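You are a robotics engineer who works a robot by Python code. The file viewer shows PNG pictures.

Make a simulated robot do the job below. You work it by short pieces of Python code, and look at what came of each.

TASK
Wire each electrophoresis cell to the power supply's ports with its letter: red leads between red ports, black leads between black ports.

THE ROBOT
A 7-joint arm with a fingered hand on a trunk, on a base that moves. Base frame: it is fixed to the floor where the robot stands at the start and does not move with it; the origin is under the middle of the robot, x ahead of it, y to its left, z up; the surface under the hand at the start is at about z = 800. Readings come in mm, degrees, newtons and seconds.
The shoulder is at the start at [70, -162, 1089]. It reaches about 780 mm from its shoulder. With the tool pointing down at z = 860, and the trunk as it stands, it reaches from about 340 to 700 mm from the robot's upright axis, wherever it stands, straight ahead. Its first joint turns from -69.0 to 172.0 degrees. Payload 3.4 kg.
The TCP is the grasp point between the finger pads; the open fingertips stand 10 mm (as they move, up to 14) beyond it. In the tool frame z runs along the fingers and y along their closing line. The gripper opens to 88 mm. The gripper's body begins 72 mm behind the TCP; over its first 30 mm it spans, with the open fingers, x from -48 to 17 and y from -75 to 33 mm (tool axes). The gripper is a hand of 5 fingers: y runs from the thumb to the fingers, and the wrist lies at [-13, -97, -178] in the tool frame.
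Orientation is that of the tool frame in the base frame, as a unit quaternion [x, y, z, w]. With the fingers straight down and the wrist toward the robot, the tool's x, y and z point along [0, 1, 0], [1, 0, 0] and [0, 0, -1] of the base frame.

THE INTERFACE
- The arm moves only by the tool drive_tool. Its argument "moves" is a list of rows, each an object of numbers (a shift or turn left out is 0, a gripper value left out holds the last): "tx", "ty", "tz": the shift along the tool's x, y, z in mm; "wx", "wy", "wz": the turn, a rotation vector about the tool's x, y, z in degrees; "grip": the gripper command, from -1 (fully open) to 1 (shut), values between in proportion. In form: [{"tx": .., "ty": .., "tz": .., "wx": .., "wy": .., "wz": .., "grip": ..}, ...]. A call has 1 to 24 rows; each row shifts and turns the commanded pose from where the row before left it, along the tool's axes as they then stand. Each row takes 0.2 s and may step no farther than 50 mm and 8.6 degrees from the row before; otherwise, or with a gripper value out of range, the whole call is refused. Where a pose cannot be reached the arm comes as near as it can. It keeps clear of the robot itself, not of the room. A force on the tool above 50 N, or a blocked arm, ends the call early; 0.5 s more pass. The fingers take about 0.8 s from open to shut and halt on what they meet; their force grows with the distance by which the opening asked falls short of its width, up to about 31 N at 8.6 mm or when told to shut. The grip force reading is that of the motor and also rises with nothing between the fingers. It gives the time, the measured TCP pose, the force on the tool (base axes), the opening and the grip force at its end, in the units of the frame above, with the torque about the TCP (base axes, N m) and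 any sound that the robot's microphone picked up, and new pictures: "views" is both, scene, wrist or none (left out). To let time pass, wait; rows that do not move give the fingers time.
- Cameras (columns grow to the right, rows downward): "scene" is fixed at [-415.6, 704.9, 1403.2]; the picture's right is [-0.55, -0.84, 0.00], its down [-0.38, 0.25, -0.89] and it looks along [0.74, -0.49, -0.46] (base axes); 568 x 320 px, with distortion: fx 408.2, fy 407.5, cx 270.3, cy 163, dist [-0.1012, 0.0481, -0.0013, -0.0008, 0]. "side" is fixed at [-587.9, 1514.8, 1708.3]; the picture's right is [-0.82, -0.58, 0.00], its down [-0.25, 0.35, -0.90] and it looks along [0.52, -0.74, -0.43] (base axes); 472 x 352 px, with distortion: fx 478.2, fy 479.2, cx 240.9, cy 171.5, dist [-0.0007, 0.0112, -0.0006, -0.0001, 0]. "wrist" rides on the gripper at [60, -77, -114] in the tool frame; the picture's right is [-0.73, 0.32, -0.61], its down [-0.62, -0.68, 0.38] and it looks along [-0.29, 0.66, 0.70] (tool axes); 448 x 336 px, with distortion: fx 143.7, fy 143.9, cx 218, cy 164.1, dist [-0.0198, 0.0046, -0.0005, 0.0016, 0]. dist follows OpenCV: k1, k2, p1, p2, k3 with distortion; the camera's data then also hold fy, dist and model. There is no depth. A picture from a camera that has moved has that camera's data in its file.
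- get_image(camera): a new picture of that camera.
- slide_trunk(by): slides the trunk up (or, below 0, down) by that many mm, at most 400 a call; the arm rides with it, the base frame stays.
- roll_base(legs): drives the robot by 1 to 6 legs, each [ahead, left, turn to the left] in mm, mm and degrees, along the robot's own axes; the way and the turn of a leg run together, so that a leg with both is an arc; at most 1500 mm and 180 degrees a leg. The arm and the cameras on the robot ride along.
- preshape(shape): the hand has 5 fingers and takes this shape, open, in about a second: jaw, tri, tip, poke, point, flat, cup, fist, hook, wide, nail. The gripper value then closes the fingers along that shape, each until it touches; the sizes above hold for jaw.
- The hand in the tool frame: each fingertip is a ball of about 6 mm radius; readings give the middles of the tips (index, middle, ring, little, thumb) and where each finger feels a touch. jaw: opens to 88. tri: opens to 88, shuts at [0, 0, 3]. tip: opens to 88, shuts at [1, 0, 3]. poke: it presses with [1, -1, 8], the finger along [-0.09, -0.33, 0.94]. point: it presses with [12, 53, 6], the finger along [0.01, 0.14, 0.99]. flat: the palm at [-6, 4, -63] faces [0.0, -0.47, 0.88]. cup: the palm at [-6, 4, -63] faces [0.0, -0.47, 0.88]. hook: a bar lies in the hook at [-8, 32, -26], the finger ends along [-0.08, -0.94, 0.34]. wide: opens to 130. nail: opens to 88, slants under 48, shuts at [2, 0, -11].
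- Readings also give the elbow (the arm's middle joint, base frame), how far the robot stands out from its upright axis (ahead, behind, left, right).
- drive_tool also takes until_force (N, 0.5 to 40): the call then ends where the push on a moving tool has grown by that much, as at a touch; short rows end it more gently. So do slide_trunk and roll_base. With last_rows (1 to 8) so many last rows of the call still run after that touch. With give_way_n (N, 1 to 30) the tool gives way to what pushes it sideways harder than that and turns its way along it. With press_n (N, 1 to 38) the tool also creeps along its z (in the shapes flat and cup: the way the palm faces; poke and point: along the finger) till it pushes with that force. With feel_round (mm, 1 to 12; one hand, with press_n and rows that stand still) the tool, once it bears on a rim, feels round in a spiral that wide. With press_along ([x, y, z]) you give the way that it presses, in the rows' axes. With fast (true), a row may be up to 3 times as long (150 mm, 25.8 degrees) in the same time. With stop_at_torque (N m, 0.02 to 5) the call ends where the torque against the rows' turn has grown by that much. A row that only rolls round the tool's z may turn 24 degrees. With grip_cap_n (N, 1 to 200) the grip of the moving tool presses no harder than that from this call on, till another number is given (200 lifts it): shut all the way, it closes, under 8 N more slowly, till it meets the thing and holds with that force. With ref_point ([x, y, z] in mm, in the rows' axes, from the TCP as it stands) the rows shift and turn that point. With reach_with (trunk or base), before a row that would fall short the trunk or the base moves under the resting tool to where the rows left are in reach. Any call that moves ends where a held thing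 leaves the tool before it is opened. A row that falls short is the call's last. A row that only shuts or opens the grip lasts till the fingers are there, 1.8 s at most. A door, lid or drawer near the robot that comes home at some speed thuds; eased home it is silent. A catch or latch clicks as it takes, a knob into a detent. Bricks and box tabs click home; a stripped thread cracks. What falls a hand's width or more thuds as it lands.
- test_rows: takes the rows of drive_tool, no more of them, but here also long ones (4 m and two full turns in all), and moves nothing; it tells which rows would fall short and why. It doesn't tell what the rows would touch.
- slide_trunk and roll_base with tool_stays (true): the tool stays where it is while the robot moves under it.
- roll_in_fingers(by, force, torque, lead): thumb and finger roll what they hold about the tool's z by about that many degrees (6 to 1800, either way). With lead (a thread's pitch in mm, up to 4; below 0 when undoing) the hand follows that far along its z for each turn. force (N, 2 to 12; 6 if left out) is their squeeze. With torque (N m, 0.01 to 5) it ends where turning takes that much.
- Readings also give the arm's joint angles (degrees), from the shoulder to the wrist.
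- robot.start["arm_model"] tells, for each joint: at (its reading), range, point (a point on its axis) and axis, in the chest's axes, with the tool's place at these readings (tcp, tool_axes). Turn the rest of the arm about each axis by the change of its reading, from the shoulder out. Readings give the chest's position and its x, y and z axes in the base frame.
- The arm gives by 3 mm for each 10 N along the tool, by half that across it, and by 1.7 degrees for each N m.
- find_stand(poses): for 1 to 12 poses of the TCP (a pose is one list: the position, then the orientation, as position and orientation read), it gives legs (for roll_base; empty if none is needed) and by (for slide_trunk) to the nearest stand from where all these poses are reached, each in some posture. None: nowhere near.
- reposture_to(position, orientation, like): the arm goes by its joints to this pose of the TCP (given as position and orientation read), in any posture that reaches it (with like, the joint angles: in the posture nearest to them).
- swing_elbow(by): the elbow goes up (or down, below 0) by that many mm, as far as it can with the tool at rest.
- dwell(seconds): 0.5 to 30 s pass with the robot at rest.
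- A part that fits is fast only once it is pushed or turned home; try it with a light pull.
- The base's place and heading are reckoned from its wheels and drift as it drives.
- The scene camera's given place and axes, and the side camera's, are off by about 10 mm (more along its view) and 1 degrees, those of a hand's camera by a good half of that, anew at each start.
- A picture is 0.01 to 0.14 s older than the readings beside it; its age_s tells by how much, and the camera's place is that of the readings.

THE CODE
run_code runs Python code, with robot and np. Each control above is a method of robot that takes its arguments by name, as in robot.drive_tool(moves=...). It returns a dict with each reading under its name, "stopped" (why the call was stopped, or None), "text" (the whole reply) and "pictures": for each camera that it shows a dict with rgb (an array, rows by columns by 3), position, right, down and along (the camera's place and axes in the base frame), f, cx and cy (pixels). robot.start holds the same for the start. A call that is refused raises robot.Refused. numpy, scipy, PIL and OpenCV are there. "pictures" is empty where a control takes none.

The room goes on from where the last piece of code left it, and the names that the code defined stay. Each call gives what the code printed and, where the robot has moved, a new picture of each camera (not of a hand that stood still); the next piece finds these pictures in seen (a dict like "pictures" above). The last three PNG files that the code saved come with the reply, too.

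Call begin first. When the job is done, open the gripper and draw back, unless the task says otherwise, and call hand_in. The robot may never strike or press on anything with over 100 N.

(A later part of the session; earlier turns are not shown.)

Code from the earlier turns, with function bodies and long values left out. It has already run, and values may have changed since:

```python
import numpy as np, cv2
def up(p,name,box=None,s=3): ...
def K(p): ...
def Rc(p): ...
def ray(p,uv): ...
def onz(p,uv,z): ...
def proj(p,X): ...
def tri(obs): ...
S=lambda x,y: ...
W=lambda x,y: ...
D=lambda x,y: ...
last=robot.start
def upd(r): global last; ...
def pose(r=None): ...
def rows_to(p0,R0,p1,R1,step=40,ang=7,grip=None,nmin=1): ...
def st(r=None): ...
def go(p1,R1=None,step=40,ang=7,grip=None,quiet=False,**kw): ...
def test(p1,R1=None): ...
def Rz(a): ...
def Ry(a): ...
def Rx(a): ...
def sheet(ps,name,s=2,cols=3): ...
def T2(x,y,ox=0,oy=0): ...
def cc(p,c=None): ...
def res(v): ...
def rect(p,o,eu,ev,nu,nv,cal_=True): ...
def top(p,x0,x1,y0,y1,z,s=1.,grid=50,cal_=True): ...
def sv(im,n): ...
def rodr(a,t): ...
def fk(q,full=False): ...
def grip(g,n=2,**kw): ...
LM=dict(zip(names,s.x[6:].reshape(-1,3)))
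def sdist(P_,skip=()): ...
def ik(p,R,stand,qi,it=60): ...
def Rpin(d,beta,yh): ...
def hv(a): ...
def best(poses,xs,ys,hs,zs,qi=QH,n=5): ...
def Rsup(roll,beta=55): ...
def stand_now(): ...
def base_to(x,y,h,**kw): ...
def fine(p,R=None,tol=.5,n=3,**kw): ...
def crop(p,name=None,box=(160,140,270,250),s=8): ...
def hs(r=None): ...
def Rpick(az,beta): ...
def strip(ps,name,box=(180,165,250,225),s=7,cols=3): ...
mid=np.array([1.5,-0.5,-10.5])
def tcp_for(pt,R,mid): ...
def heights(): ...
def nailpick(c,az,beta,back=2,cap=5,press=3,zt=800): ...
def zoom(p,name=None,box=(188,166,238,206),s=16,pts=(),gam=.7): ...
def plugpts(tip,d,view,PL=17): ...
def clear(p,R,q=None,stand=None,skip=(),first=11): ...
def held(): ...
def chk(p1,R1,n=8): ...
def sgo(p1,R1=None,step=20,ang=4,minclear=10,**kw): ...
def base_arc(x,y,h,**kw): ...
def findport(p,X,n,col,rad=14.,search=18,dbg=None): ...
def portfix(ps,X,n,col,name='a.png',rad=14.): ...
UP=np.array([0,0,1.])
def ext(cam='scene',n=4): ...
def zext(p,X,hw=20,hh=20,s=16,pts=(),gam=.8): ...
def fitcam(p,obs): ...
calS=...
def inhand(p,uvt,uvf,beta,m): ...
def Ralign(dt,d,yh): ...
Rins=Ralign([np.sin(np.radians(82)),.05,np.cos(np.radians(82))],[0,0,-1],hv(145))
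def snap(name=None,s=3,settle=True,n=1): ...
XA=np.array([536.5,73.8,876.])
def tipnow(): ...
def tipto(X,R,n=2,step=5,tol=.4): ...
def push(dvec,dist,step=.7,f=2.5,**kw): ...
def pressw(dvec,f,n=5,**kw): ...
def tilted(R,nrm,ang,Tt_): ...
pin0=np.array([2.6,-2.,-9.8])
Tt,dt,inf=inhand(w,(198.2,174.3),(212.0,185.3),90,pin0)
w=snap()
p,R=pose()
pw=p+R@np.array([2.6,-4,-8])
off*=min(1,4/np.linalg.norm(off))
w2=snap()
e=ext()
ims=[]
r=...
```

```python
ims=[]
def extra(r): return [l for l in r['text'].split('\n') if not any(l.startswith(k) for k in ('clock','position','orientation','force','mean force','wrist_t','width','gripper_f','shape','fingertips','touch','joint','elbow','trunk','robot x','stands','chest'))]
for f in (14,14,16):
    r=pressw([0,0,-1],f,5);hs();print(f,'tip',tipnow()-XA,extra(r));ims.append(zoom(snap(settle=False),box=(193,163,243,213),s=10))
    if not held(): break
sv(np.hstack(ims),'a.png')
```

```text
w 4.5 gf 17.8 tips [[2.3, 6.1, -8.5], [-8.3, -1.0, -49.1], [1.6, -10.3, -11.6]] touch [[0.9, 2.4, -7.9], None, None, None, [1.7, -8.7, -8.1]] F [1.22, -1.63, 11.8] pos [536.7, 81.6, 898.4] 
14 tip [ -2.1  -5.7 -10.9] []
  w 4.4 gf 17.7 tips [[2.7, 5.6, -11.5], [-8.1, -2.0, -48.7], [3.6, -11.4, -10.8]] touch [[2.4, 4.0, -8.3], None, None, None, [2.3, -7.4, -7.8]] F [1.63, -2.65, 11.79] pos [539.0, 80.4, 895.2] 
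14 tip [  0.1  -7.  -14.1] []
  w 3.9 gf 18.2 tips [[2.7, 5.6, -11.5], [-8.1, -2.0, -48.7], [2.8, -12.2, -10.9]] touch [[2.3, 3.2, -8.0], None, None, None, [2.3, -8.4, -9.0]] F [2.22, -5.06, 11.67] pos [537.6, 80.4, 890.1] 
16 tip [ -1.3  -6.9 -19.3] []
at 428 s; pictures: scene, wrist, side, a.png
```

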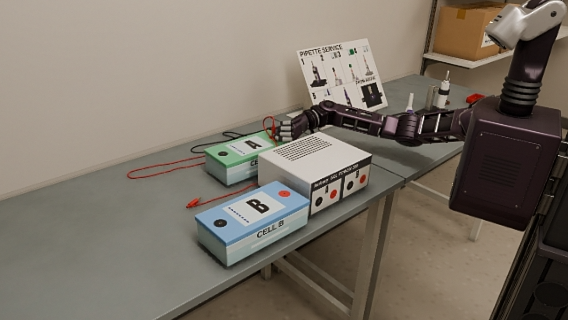

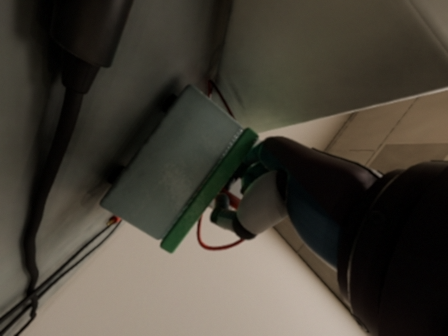

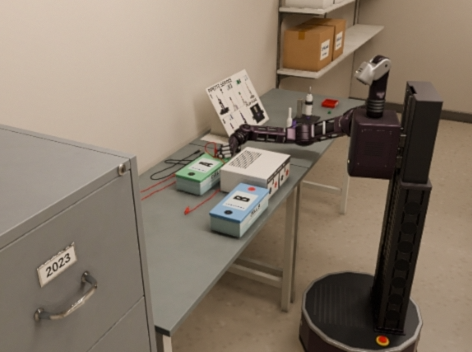

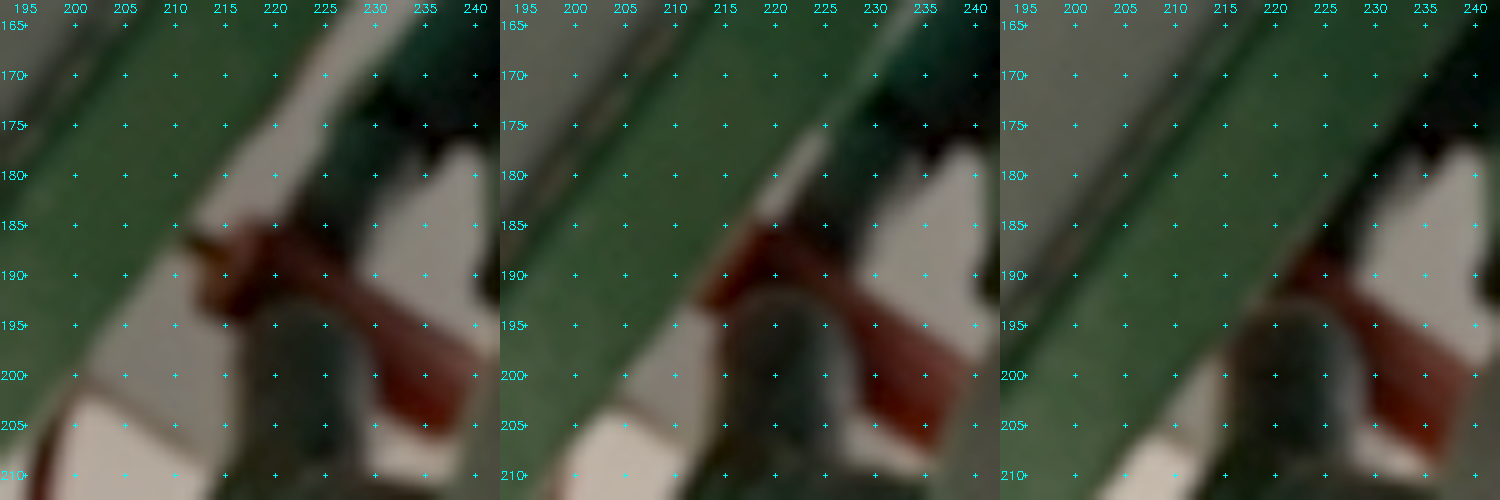

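```python
go(pose()[0]+[0.4,-1,0],quiet=True);hs()
for f in (16,18):
    r=pressw([0,0,-1],f,5);hs();print(f,'tip',tipnow()-XA,extra(r))
    if not held(): break
w=snap('b.png',settle=False)
```

```text
w 3.7 gf 18.2 tips [[2.8, 6.2, -10.3], [-8.1, -2.0, -48.7], [1.7, -11.7, -11.8]] touch [[2.2, 2.4, -8.3], None, None, None, [1.2, -7.9, -8.6]] F [3.2, -3.3, 11.1] pos [537.6, 80.6, 888.6] 
  w 3.4 gf 18.2 tips [[2.8, 6.2, -10.3], [-8.1, -2.0, -48.7], [-0.3, -11.4, -12.8]] touch [[1.1, 3.2, -7.4], None, None, None, [-2.4, -8.8, -8.0]] F [1.9, -3.67, 12.49] pos [537.5, 79.2, 884.4] 
16 tip [ -1.4  -8.1 -24.9] []
at 430 s; pictures: scene, wrist, side, b.png
```

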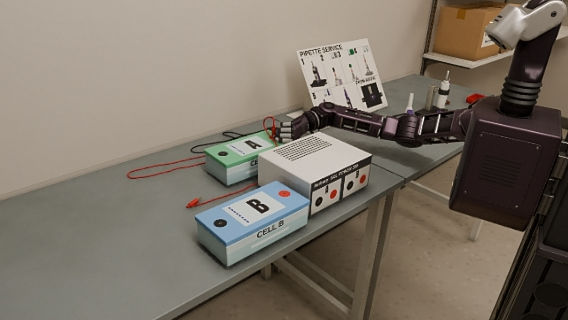

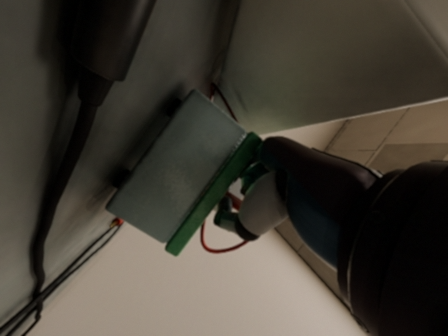

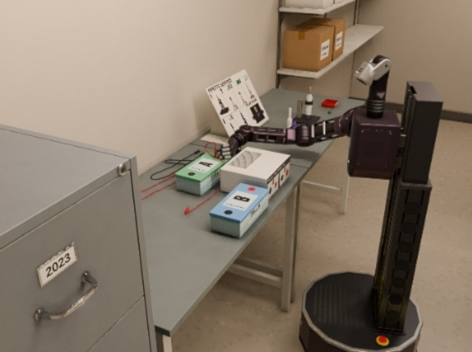

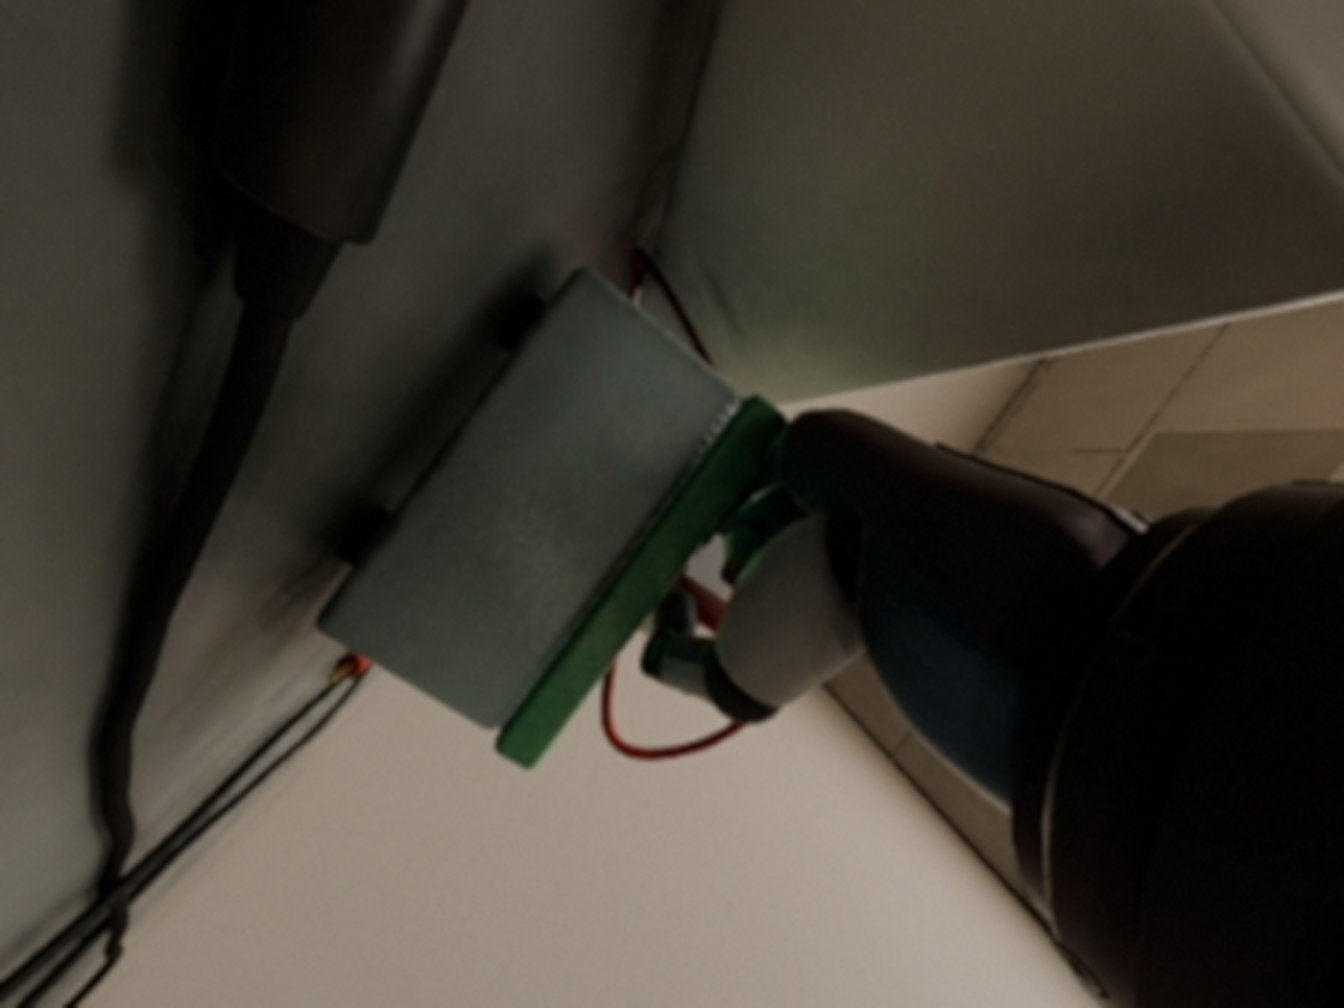

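```python
go(pose()[0]+[0,0,4],step=2,quiet=True);hs()
grip(0.45,2);hs()
p,R=pose()
go(p+[0,0,12],step=4,quiet=True)
go(pose()[0]-R[:,2]*30+[0,0,22],step=6,quiet=True);st()
w=snap('b.png',n=3)
uv=proj(cc(w),XA)[0].round().astype(int)
zoom(w,'a.png',box=(uv[0]-25,uv[1]-20,uv[0]+45,uv[1]+40),s=12,pts=proj(cc(w),plugpts(XA+[0,0,1-18],np.array([0,0,-1.]),XA-w['position'],18)));None
```

```text
pos [537.5  79.3 884.8] F [-0.5 -4.1  5.2] w 3.4 gf 17.6 J [  54.   31.  -42.   63.  125.  -53. -162.] stop None
   err 3.6 mm 0.3 deg
  w 3.4 gf 17.6 tips [[2.8, 6.2, -10.3], [-8.1, -2.0, -48.7], [0.2, -12.1, -12.0]] touch [[1.1, 3.2, -6.5], None, None, None, [-0.7, -8.5, -8.8]] F [-0.5, -4.1, 5.2] pos [537.5, 79.3, 884.8] 
  w 26.4 gf 0.0 tips [[1.5, 19.3, -11.1], [-7.8, -4.0, -38.9], [1.9, -18.7, -11.4]] touch None F [0.22, -0.48, 0.9] pos [537.8, 79.0, 884.7] 
pos [537.8  82.3 893.9] F [-0.2  0.  -1.8] w 25.5 gf 0.1 J [  55.   31.  -42.   64.  124.  -52. -160.] stop None
   err 4.3 mm 0.0 deg
pos [520.3  58.3 920.8] F [-0.2  0.2 -0.2] w 25.5 gf 0.0 J [  53.   38.  -41.   75.  124.  -50. -153.] stop None
at 436 s; pictures: scene, wrist, side, b.png, a.png
```

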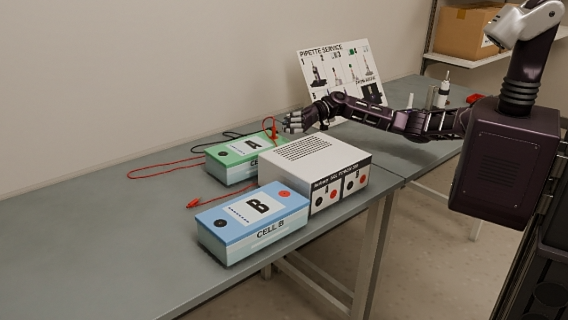

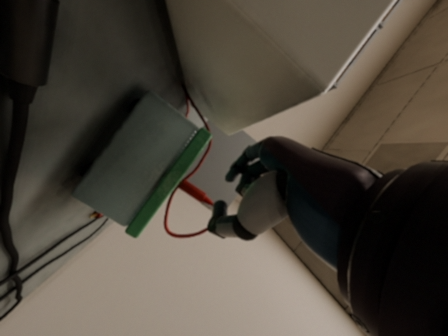

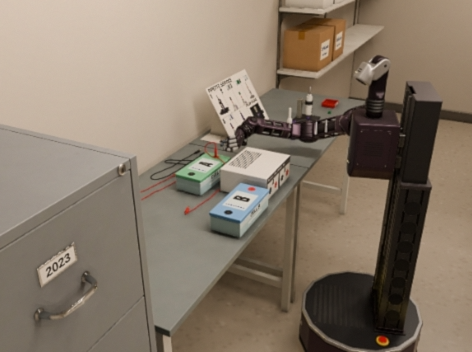

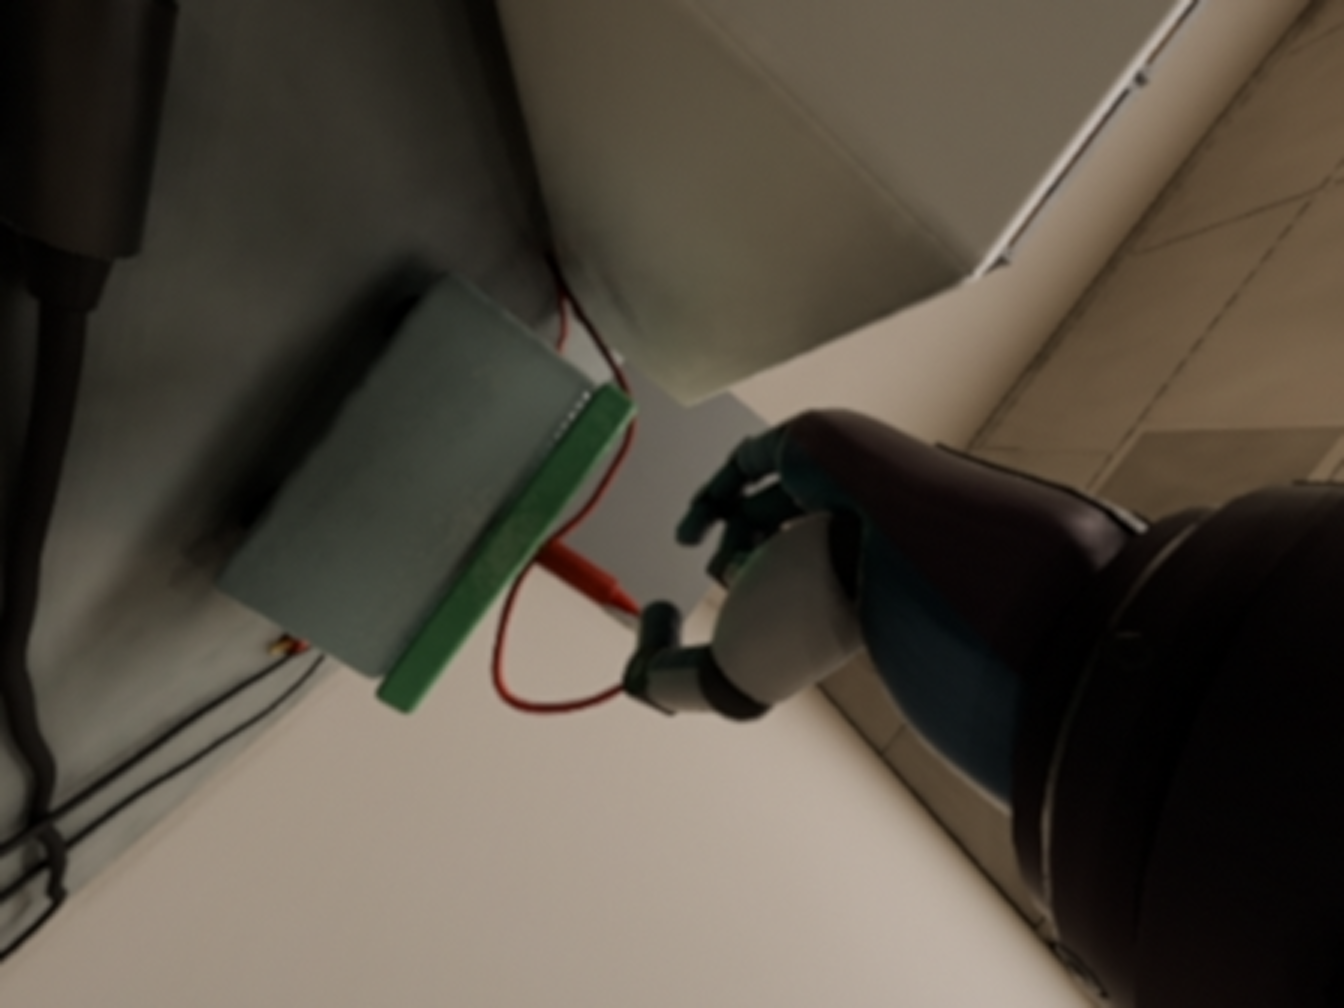

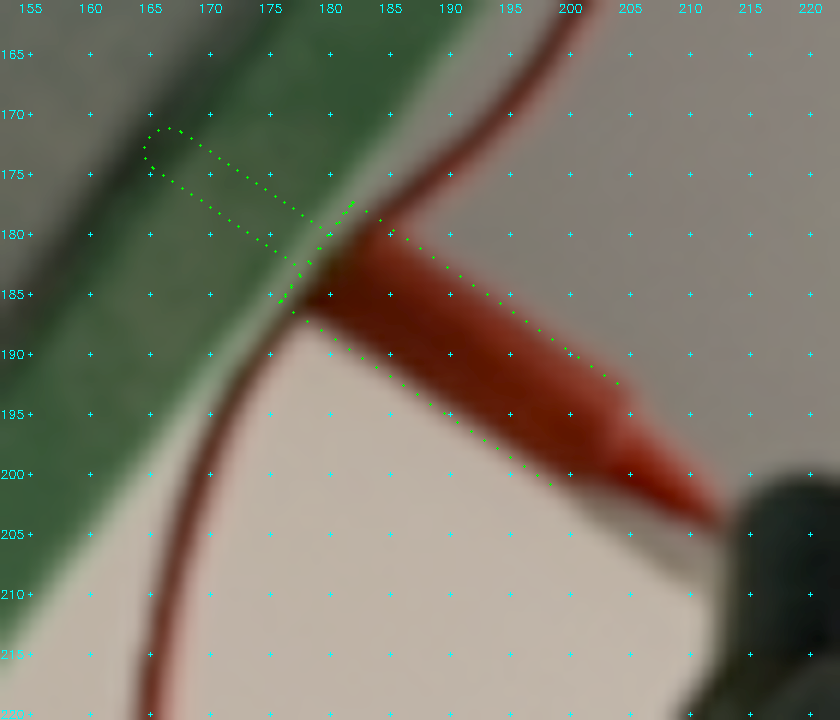

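```python
wb=w;pview,Rview=pose()
pin1=np.array([2.2,-1.5,-11.5])
def seat(X,nrm,R,h=21,cap=30,F=19):
    nrm=np.array(nrm,float);tg=X+nrm*h-R@pin1
    go(tg-R[:,2]*25,R,step=8,quiet=True);go(tg,R,step=4,quiet=True,until_force=4);hs()
    grip(1,4,grip_cap_n=cap);hs();p0=pose()[0]
    for i in range(3):
        r=pressw(-nrm,F,5);hs();print('   advance',((p0-pose()[0])@nrm).round(1),extra(r))
        if abs(np.array(r['mean force'])@nrm)>F-2.5 or (p0-pose()[0])@nrm>8:break
def release(nrm,back=30,out=15):
    nrm=np.array(nrm,float);f=abs(np.array(last.get('mean force',last['force']))@nrm)
    go(pose()[0]+nrm*min(6,f*.33),step=2,quiet=True);grip(0.42,2);hs()
    p,R=pose();zz=R[:,2]-nrm*(R[:,2]@nrm);zz/=np.linalg.norm(zz)
    go(p-zz*back+nrm*out*.3,step=5,quiet=True)
seat(XA,UP,Rins)
release(UP)
go(pview,Rview,step=8,quiet=True)
w=snap(n=3)
def sideview(p,X,nrm,s=10):
    nrm=np.array(nrm,float);v=X-cc(p)['position'];eu=np.cross(v,nrm);eu/=np.linalg.norm(eu)
    im=rect(p,X-eu*20+nrm*50,eu/s,-nrm/s,40*s,65*s);im=(255*(im/255.)**.7).astype(np.uint8).copy()
    for h in range(-10,50,5):
        cv2.line(im,(0,(50-h)*s),(25,(50-h)*s),(0,255,255),1);cv2.putText(im,str(h),(27,(50-h)*s+4),0,.4,(0,255,255),1)
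        for u in (12,28):cv2.drawMarker(im,(u*s,(50-h)*s),(0,255,255),cv2.MARKER_CROSS,4)
    return im
go(pview+[0,0,14],Rview,step=8,quiet=True);w3=snap(n=3)
sv(np.hstack([sideview(x,XA,UP) for x in (wb,w,w3)]),'a.png')
```

```text
w 25.5 gf 0.0 tips [[2.0, 19.3, -10.6], [-7.3, -3.0, -39.4], [2.4, -18.3, -10.7]] touch [None, [-9.0, -1.5, -20.8], None, None, None] F [-0.7, -1.0, -0.2] pos [541.5, 87.0, 898.0] 
  w 0.3 gf 29.8 tips [[3.2, -1.5, -11.3], [-7.4, -1.0, -48.9], [1.6, -7.4, -10.7]] touch [None, [-8.3, -2.7, -27.1], None, None, [1.6, -4.7, -9.8]] F [0.7, 2.54, 0.2] pos [544.0, 88.2, 897.9] 
  w 0.3 gf 29.6 tips [[5.0, -6.0, -13.0], [-7.1, -1.6, -52.6], [-3.2, -2.1, -12.8]] touch [[3.3, -4.1, -15.6], [-9.5, -2.7, -30.4], None, None, [-1.6, -5.0, -16.0]] F [5.33, 7.97, 8.89] pos [543.4, 89.5, 889.1] 
   advance 8.8 ['heard: snap']
pos [543.4  89.6 888.9] F [ 5.7 11.7  6.9] w 0.3 gf 29.9 J [  55.   29.  -40.   60.  122.  -54. -162.] stop None
   err 3.1 mm 0.2 deg
  w 27.4 gf 0.1 tips [[1.2, 18.8, -10.1], [-6.1, -1.2, -36.9], [1.3, -19.8, -11.1]] touch [None, [-8.3, -4.0, -26.4], None, None, None] F [-1.36, 0.19, -0.15] pos [544.4, 92.0, 889.2] 
pos [525.8  62.1 889.9] F [-0.2 -0.5 -0.1] w 25.3 gf 0.0 J [  50.   34.  -38.   71.  122.  -52. -158.] stop None
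   err 6.8 mm 0.6 deg
pos [520.2  57.5 920.1] F [-0.5 -0.2  0.4] w 25.3 gf 0.2 J [  52.   37.  -38.   75.  121.  -52. -152.] stop None
   err 3.2 mm 0.3 deg
at 450 s; pictures: scene, wrist, side, a.png
```

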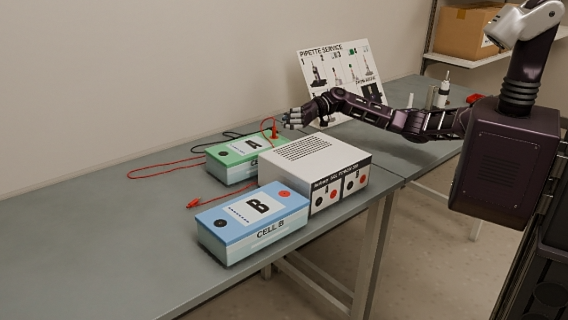

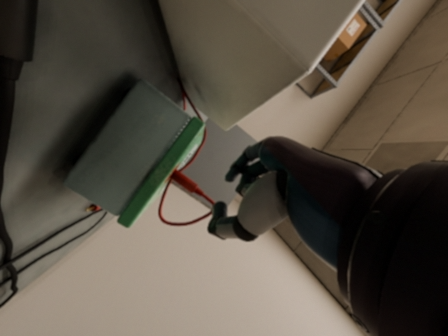

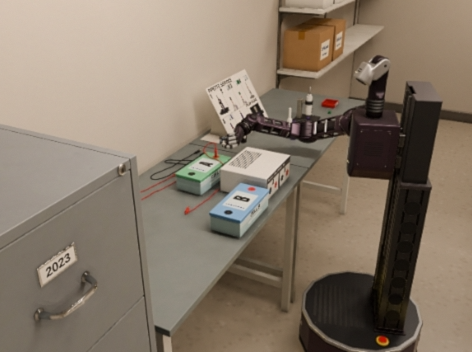

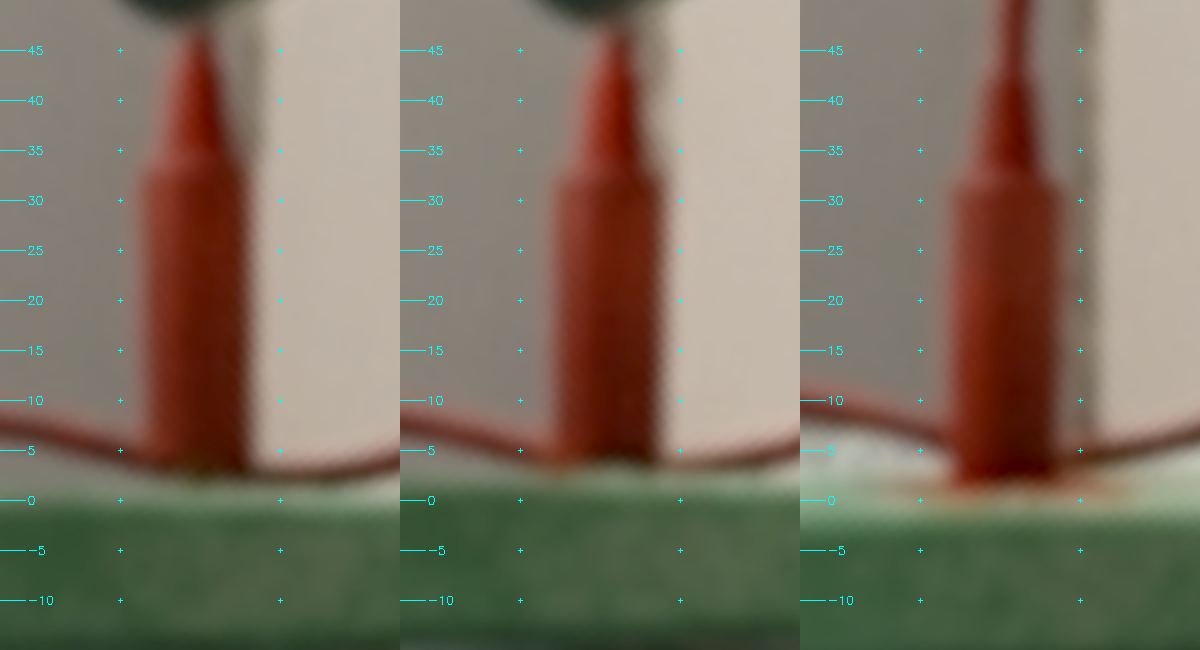

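```python
sgo(pose()[0]+[-10,-20,120],step=15)
upd(robot.slide_trunk(by=60))
sgo([480,40,1080],Rpick(130,78))
upd(robot.slide_trunk(by=110,tool_stays=True))
sgo([480,40,1050],Rpick(110,85));a=snap()
base_arc(-130,400,0)
print(last['joint angles'])
sgo([440,360,1000],Rpick(100,85));b=snap('b.png')
sv(top(b,250,700,100,600,804.5,2),'a.png')
```

```text
at [ 514.5   34.9 1050.5] J [  66.   43.  -40.   82.  120.  -55. -134.] clear ((45.9, 'ps', 14), 24, np.float64(0.0)) w 25.3 gf 0.0
at [ 479.6   39.6 1080.8] J [ 97.  38. -75.  84.  83. -73.  36.] clear ((125.1, 'pip', 18), 10, np.float64(0.0)) w 25.3 gf 0.0
at [ 478.7   40.7 1049.7] J [ 86.  37. -86.  95.  55. -72.  69.] clear ((214.0, 'ps', 14), 16, np.float64(0.0)) w 25.3 gf 0.0
base [-127.0, 407.4, -0.6] None tcp [466.2, 302.4, 1050.5] w 25.3
[85.7, 36.8, -85.8, 95.2, 54.7, -71.7, 69.2]
at [ 437.7  361.2 1000.9] J [ 80.  33. -88.  98.  51. -64.  63.] clear ((200.8, 'cellA', 14), 13, np.float64(0.0)) w 25.3 gf 0.0
at 471 s; pictures: scene, wrist, side, b.png, a.png
```

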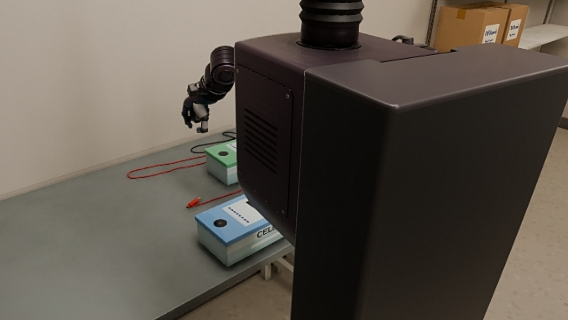

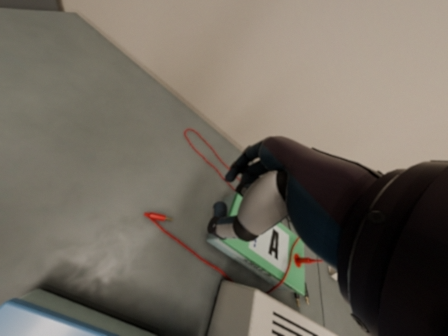

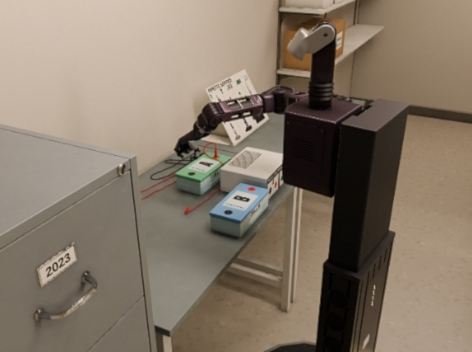

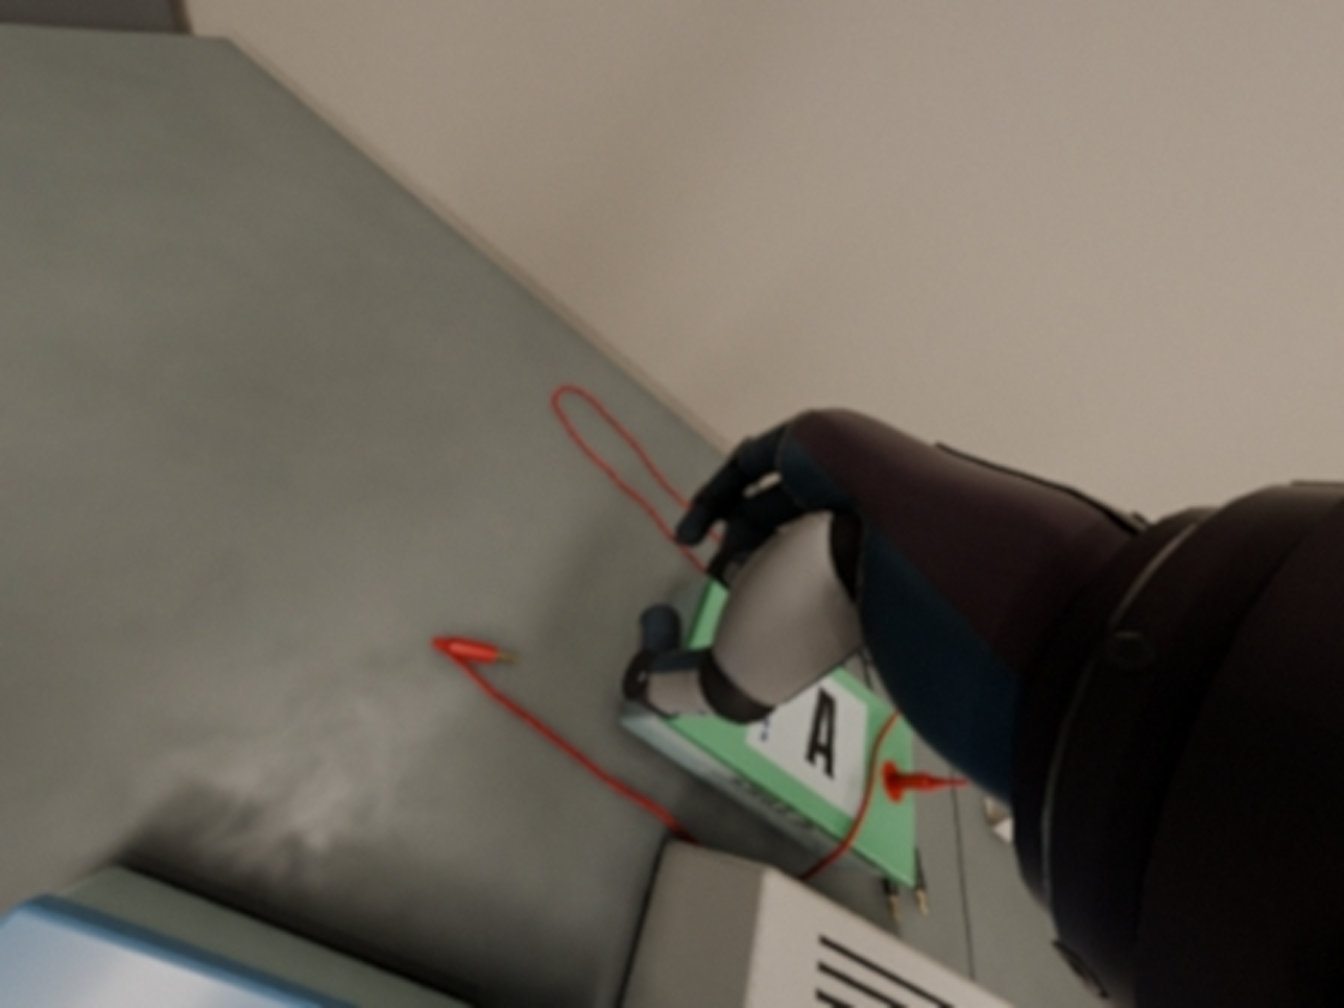

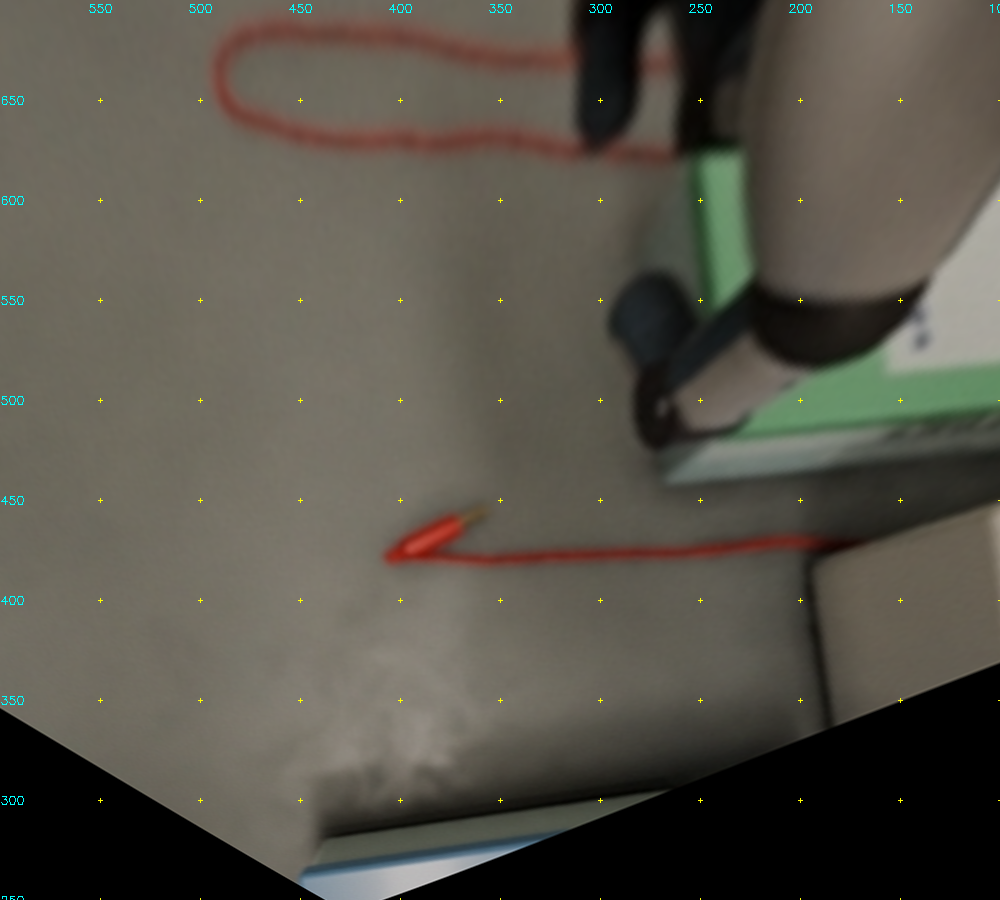

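```python
upd(robot.preshape(shape='poke'));print(last['fingertips'],last['width'])
Rk=Rpick(100,90)
sgo([432,345,880],Rk);a=snap('b.png')
sv(top(a,380,480,330,430,804.5,7,10),'a.png')
```

```text
[[1.2, 3.5, 4.1], [-8.4, -2.4, -34.8], [-22.0, -5.3, -42.3], [-32.6, -7.2, -45.7], [8.4, 1.1, -31.4]] 0.0
pos [434.9 346.3 877.8] F [ 0.2 -0.5  0.1] w 0.0 gf 0.0 J [ 68.  31. -94.  90.  36. -56.  66.] stop None
   err 3.9 mm 0.5 deg
at [434.9 346.3 877.8] J [ 68.  31. -94.  90.  36. -56.  66.] clear ((91.1, 'cellA', 14), 19, np.float64(0.0)) w 0.0 gf 0.0
at 475 s; pictures: scene, wrist, side, b.png, a.png
```

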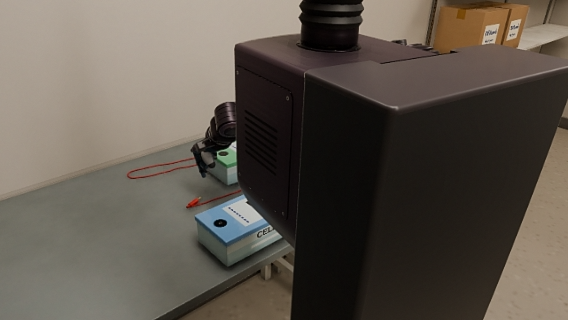

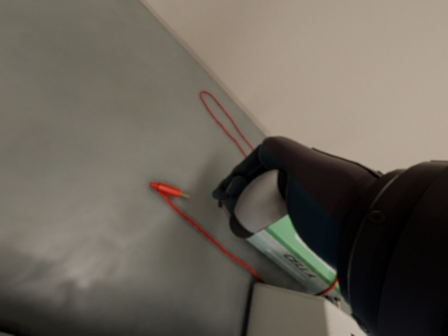

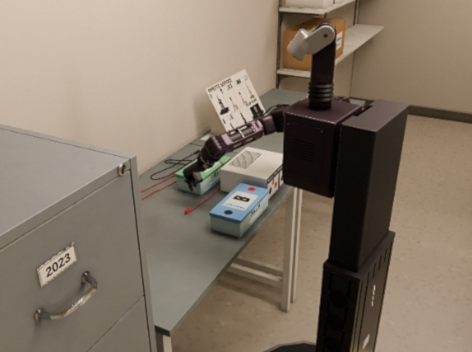

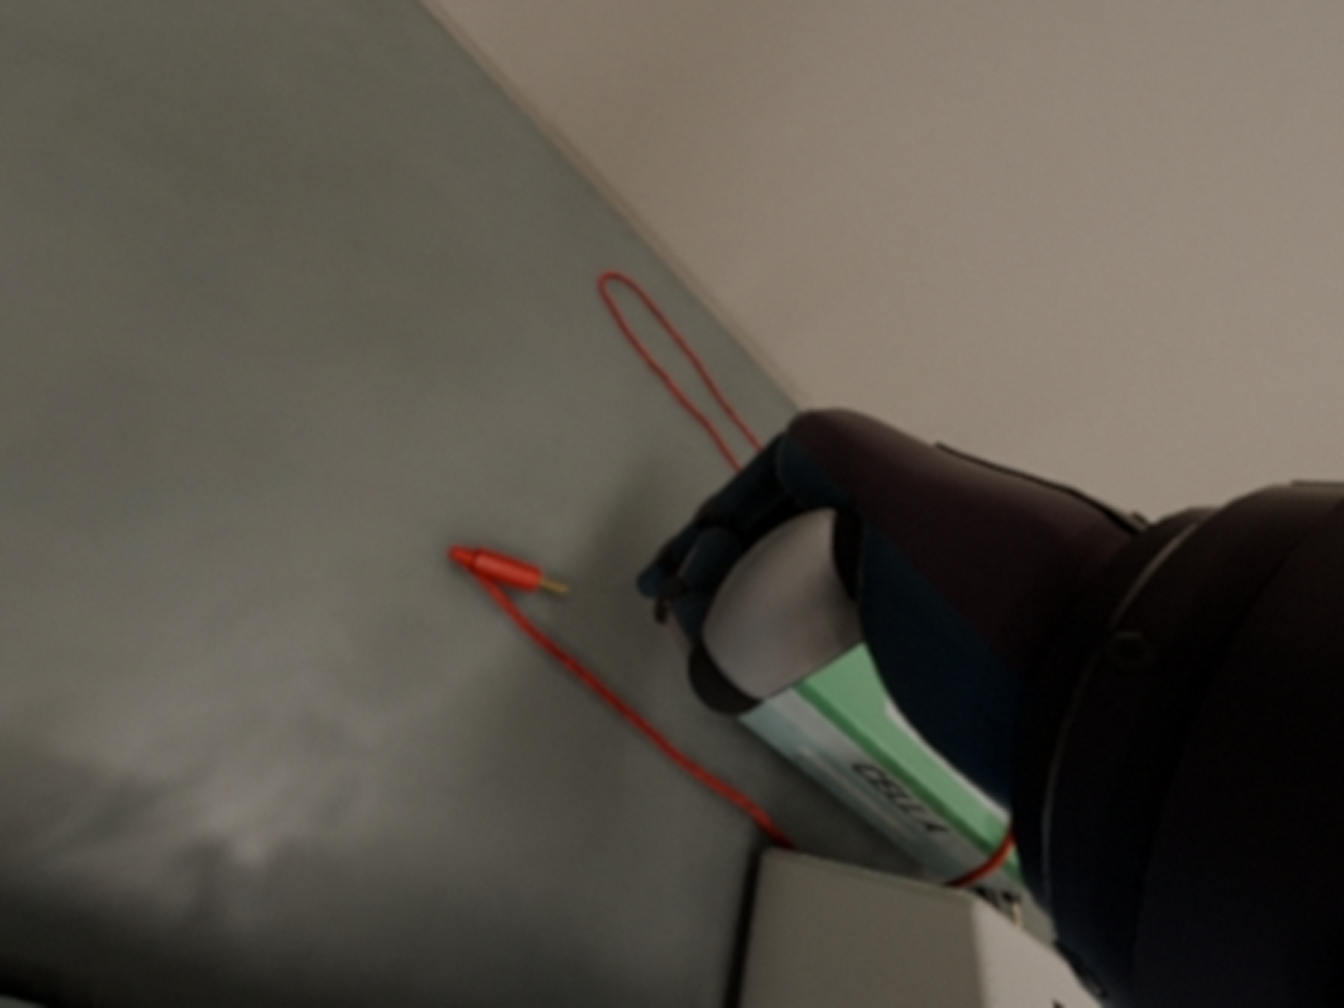

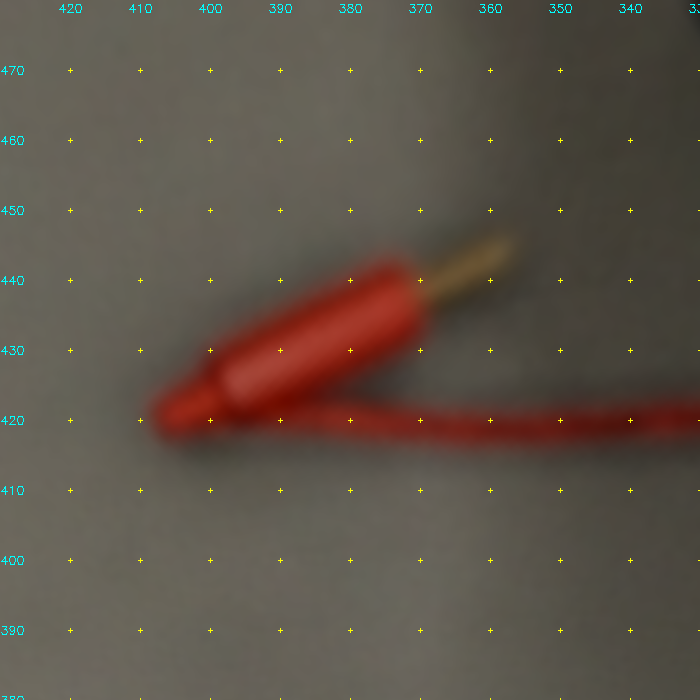

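```python
ptip=np.array([1.2,2,4.5])
def sweep(piv,rad,a0,a1,R,zt=799.5):
    def P_(a,z): return np.array([piv[0],piv[1],z])+rad*hv(a)-R@ptip
    go(P_(a0,zt+28),R,step=15,quiet=True);go(P_(a0,zt+16),R,step=5,quiet=True)
    r=push([0,0,-1],14,1,2);print('touch z',(pose()[0]+R@ptip).round(1),r['stopped'])
    z=(pose()[0]+R@ptip)[2]+1.2
    rows=[];p=pose()[0]
    for a in np.linspace(a0,a1,int(abs(a1-a0)/5)+1):
        q=P_(a,z);t=R.T@(q-p);p=q;rows.append(dict(tx=float(t[0]),ty=float(t[1]),tz=float(t[2])))
    for i in range(0,len(rows),24): r=upd(robot.drive_tool(moves=rows[i:i+24],until_force=6));print(r['stopped'])
sweep((423,401),41,-81,0,Rk)
a=snap()
go(pose()[0]+[0,-10,40],step=10,quiet=True);b=snap()
sv(np.hstack([top(x,380,500,340,460,804.5,5,10) for x in (a,b)]),'a.png')
```

```text
touch z [429.5 361.5 804.8] stopped in row 14: the force on the tool changed by as much as was asked; the commanded pose now lies on the row's line, as far along as the tool got
None
at 487 s; pictures: scene, wrist, side, a.png
```

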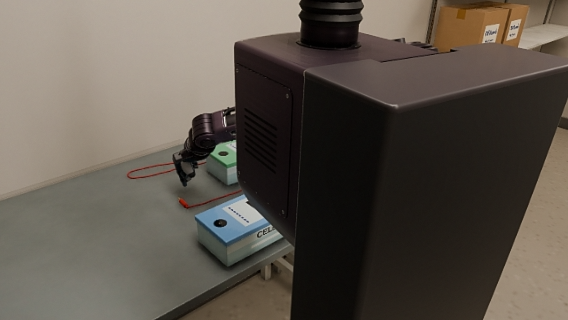

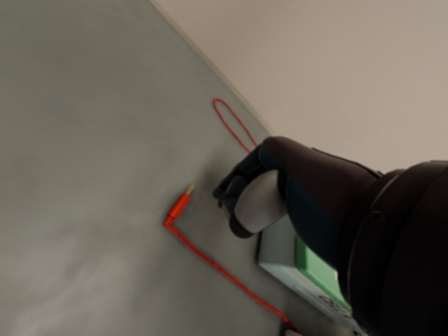

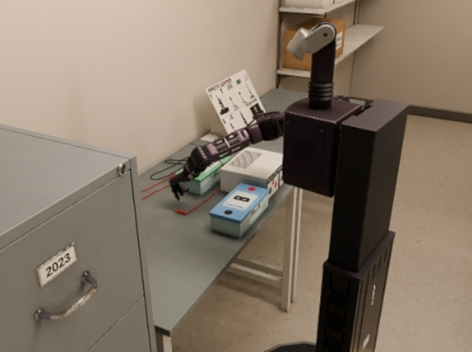

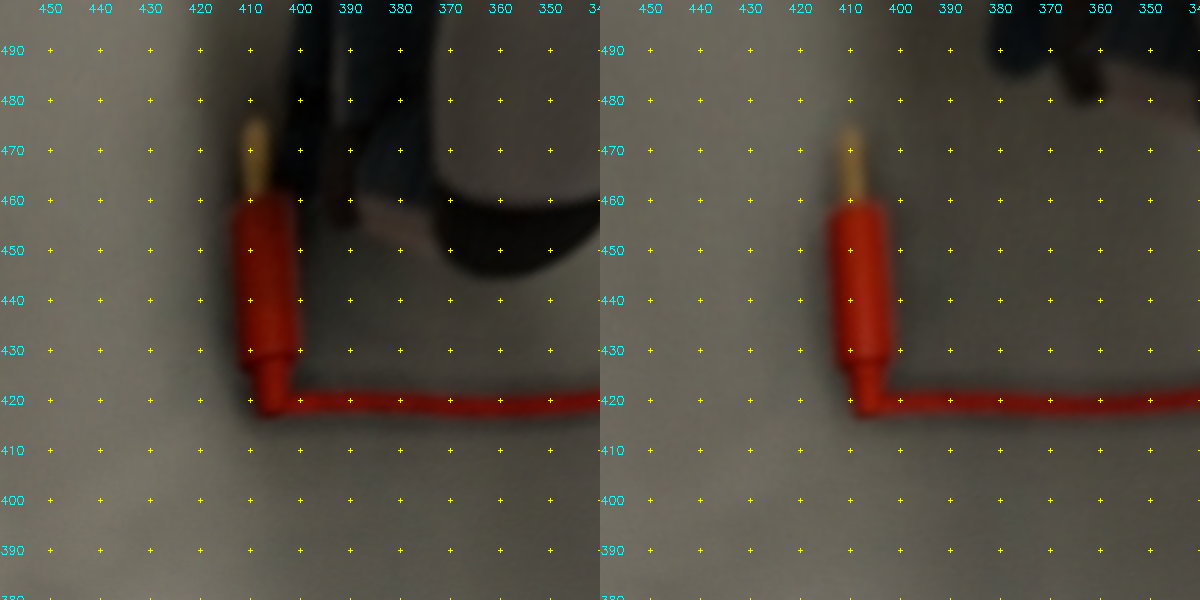

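```python
sweep((419.5,406),46,-14,72,Rk)
go(pose()[0]+[8,0,40],step=10,quiet=True)
upd(robot.preshape(shape='nail'));grip(0.5,2)
R=Rpick(82,75)
sgo(tcp_for(np.array([423,431,845])-32*hv(82),R,mid),R)
b=snap();sv(top(b,385,465,395,475,804.5,8,10),'a.png')
```

```text
touch z [464.  395.  805.3] stopped in row 14: the force on the tool changed by as much as was asked; the commanded pose now lies on the row's line, as far along as the tool got
None
pos [440.2 446.6 852.4] F [0.  0.2 0.1] w 0.0 gf 0.1 J [ 64.  13. -92.  75.  32. -58.  69.] stop None
   err 3.1 mm 0.1 deg
at [418.6 402.1 833.9] J [ 55.  24. -86.  86.  22. -58.  91.] clear ((60.9, 'cellB', 15), 23, np.float64(0.0)) w 22.0 gf 0.0
at 502 s; pictures: scene, wrist, side, a.png
```

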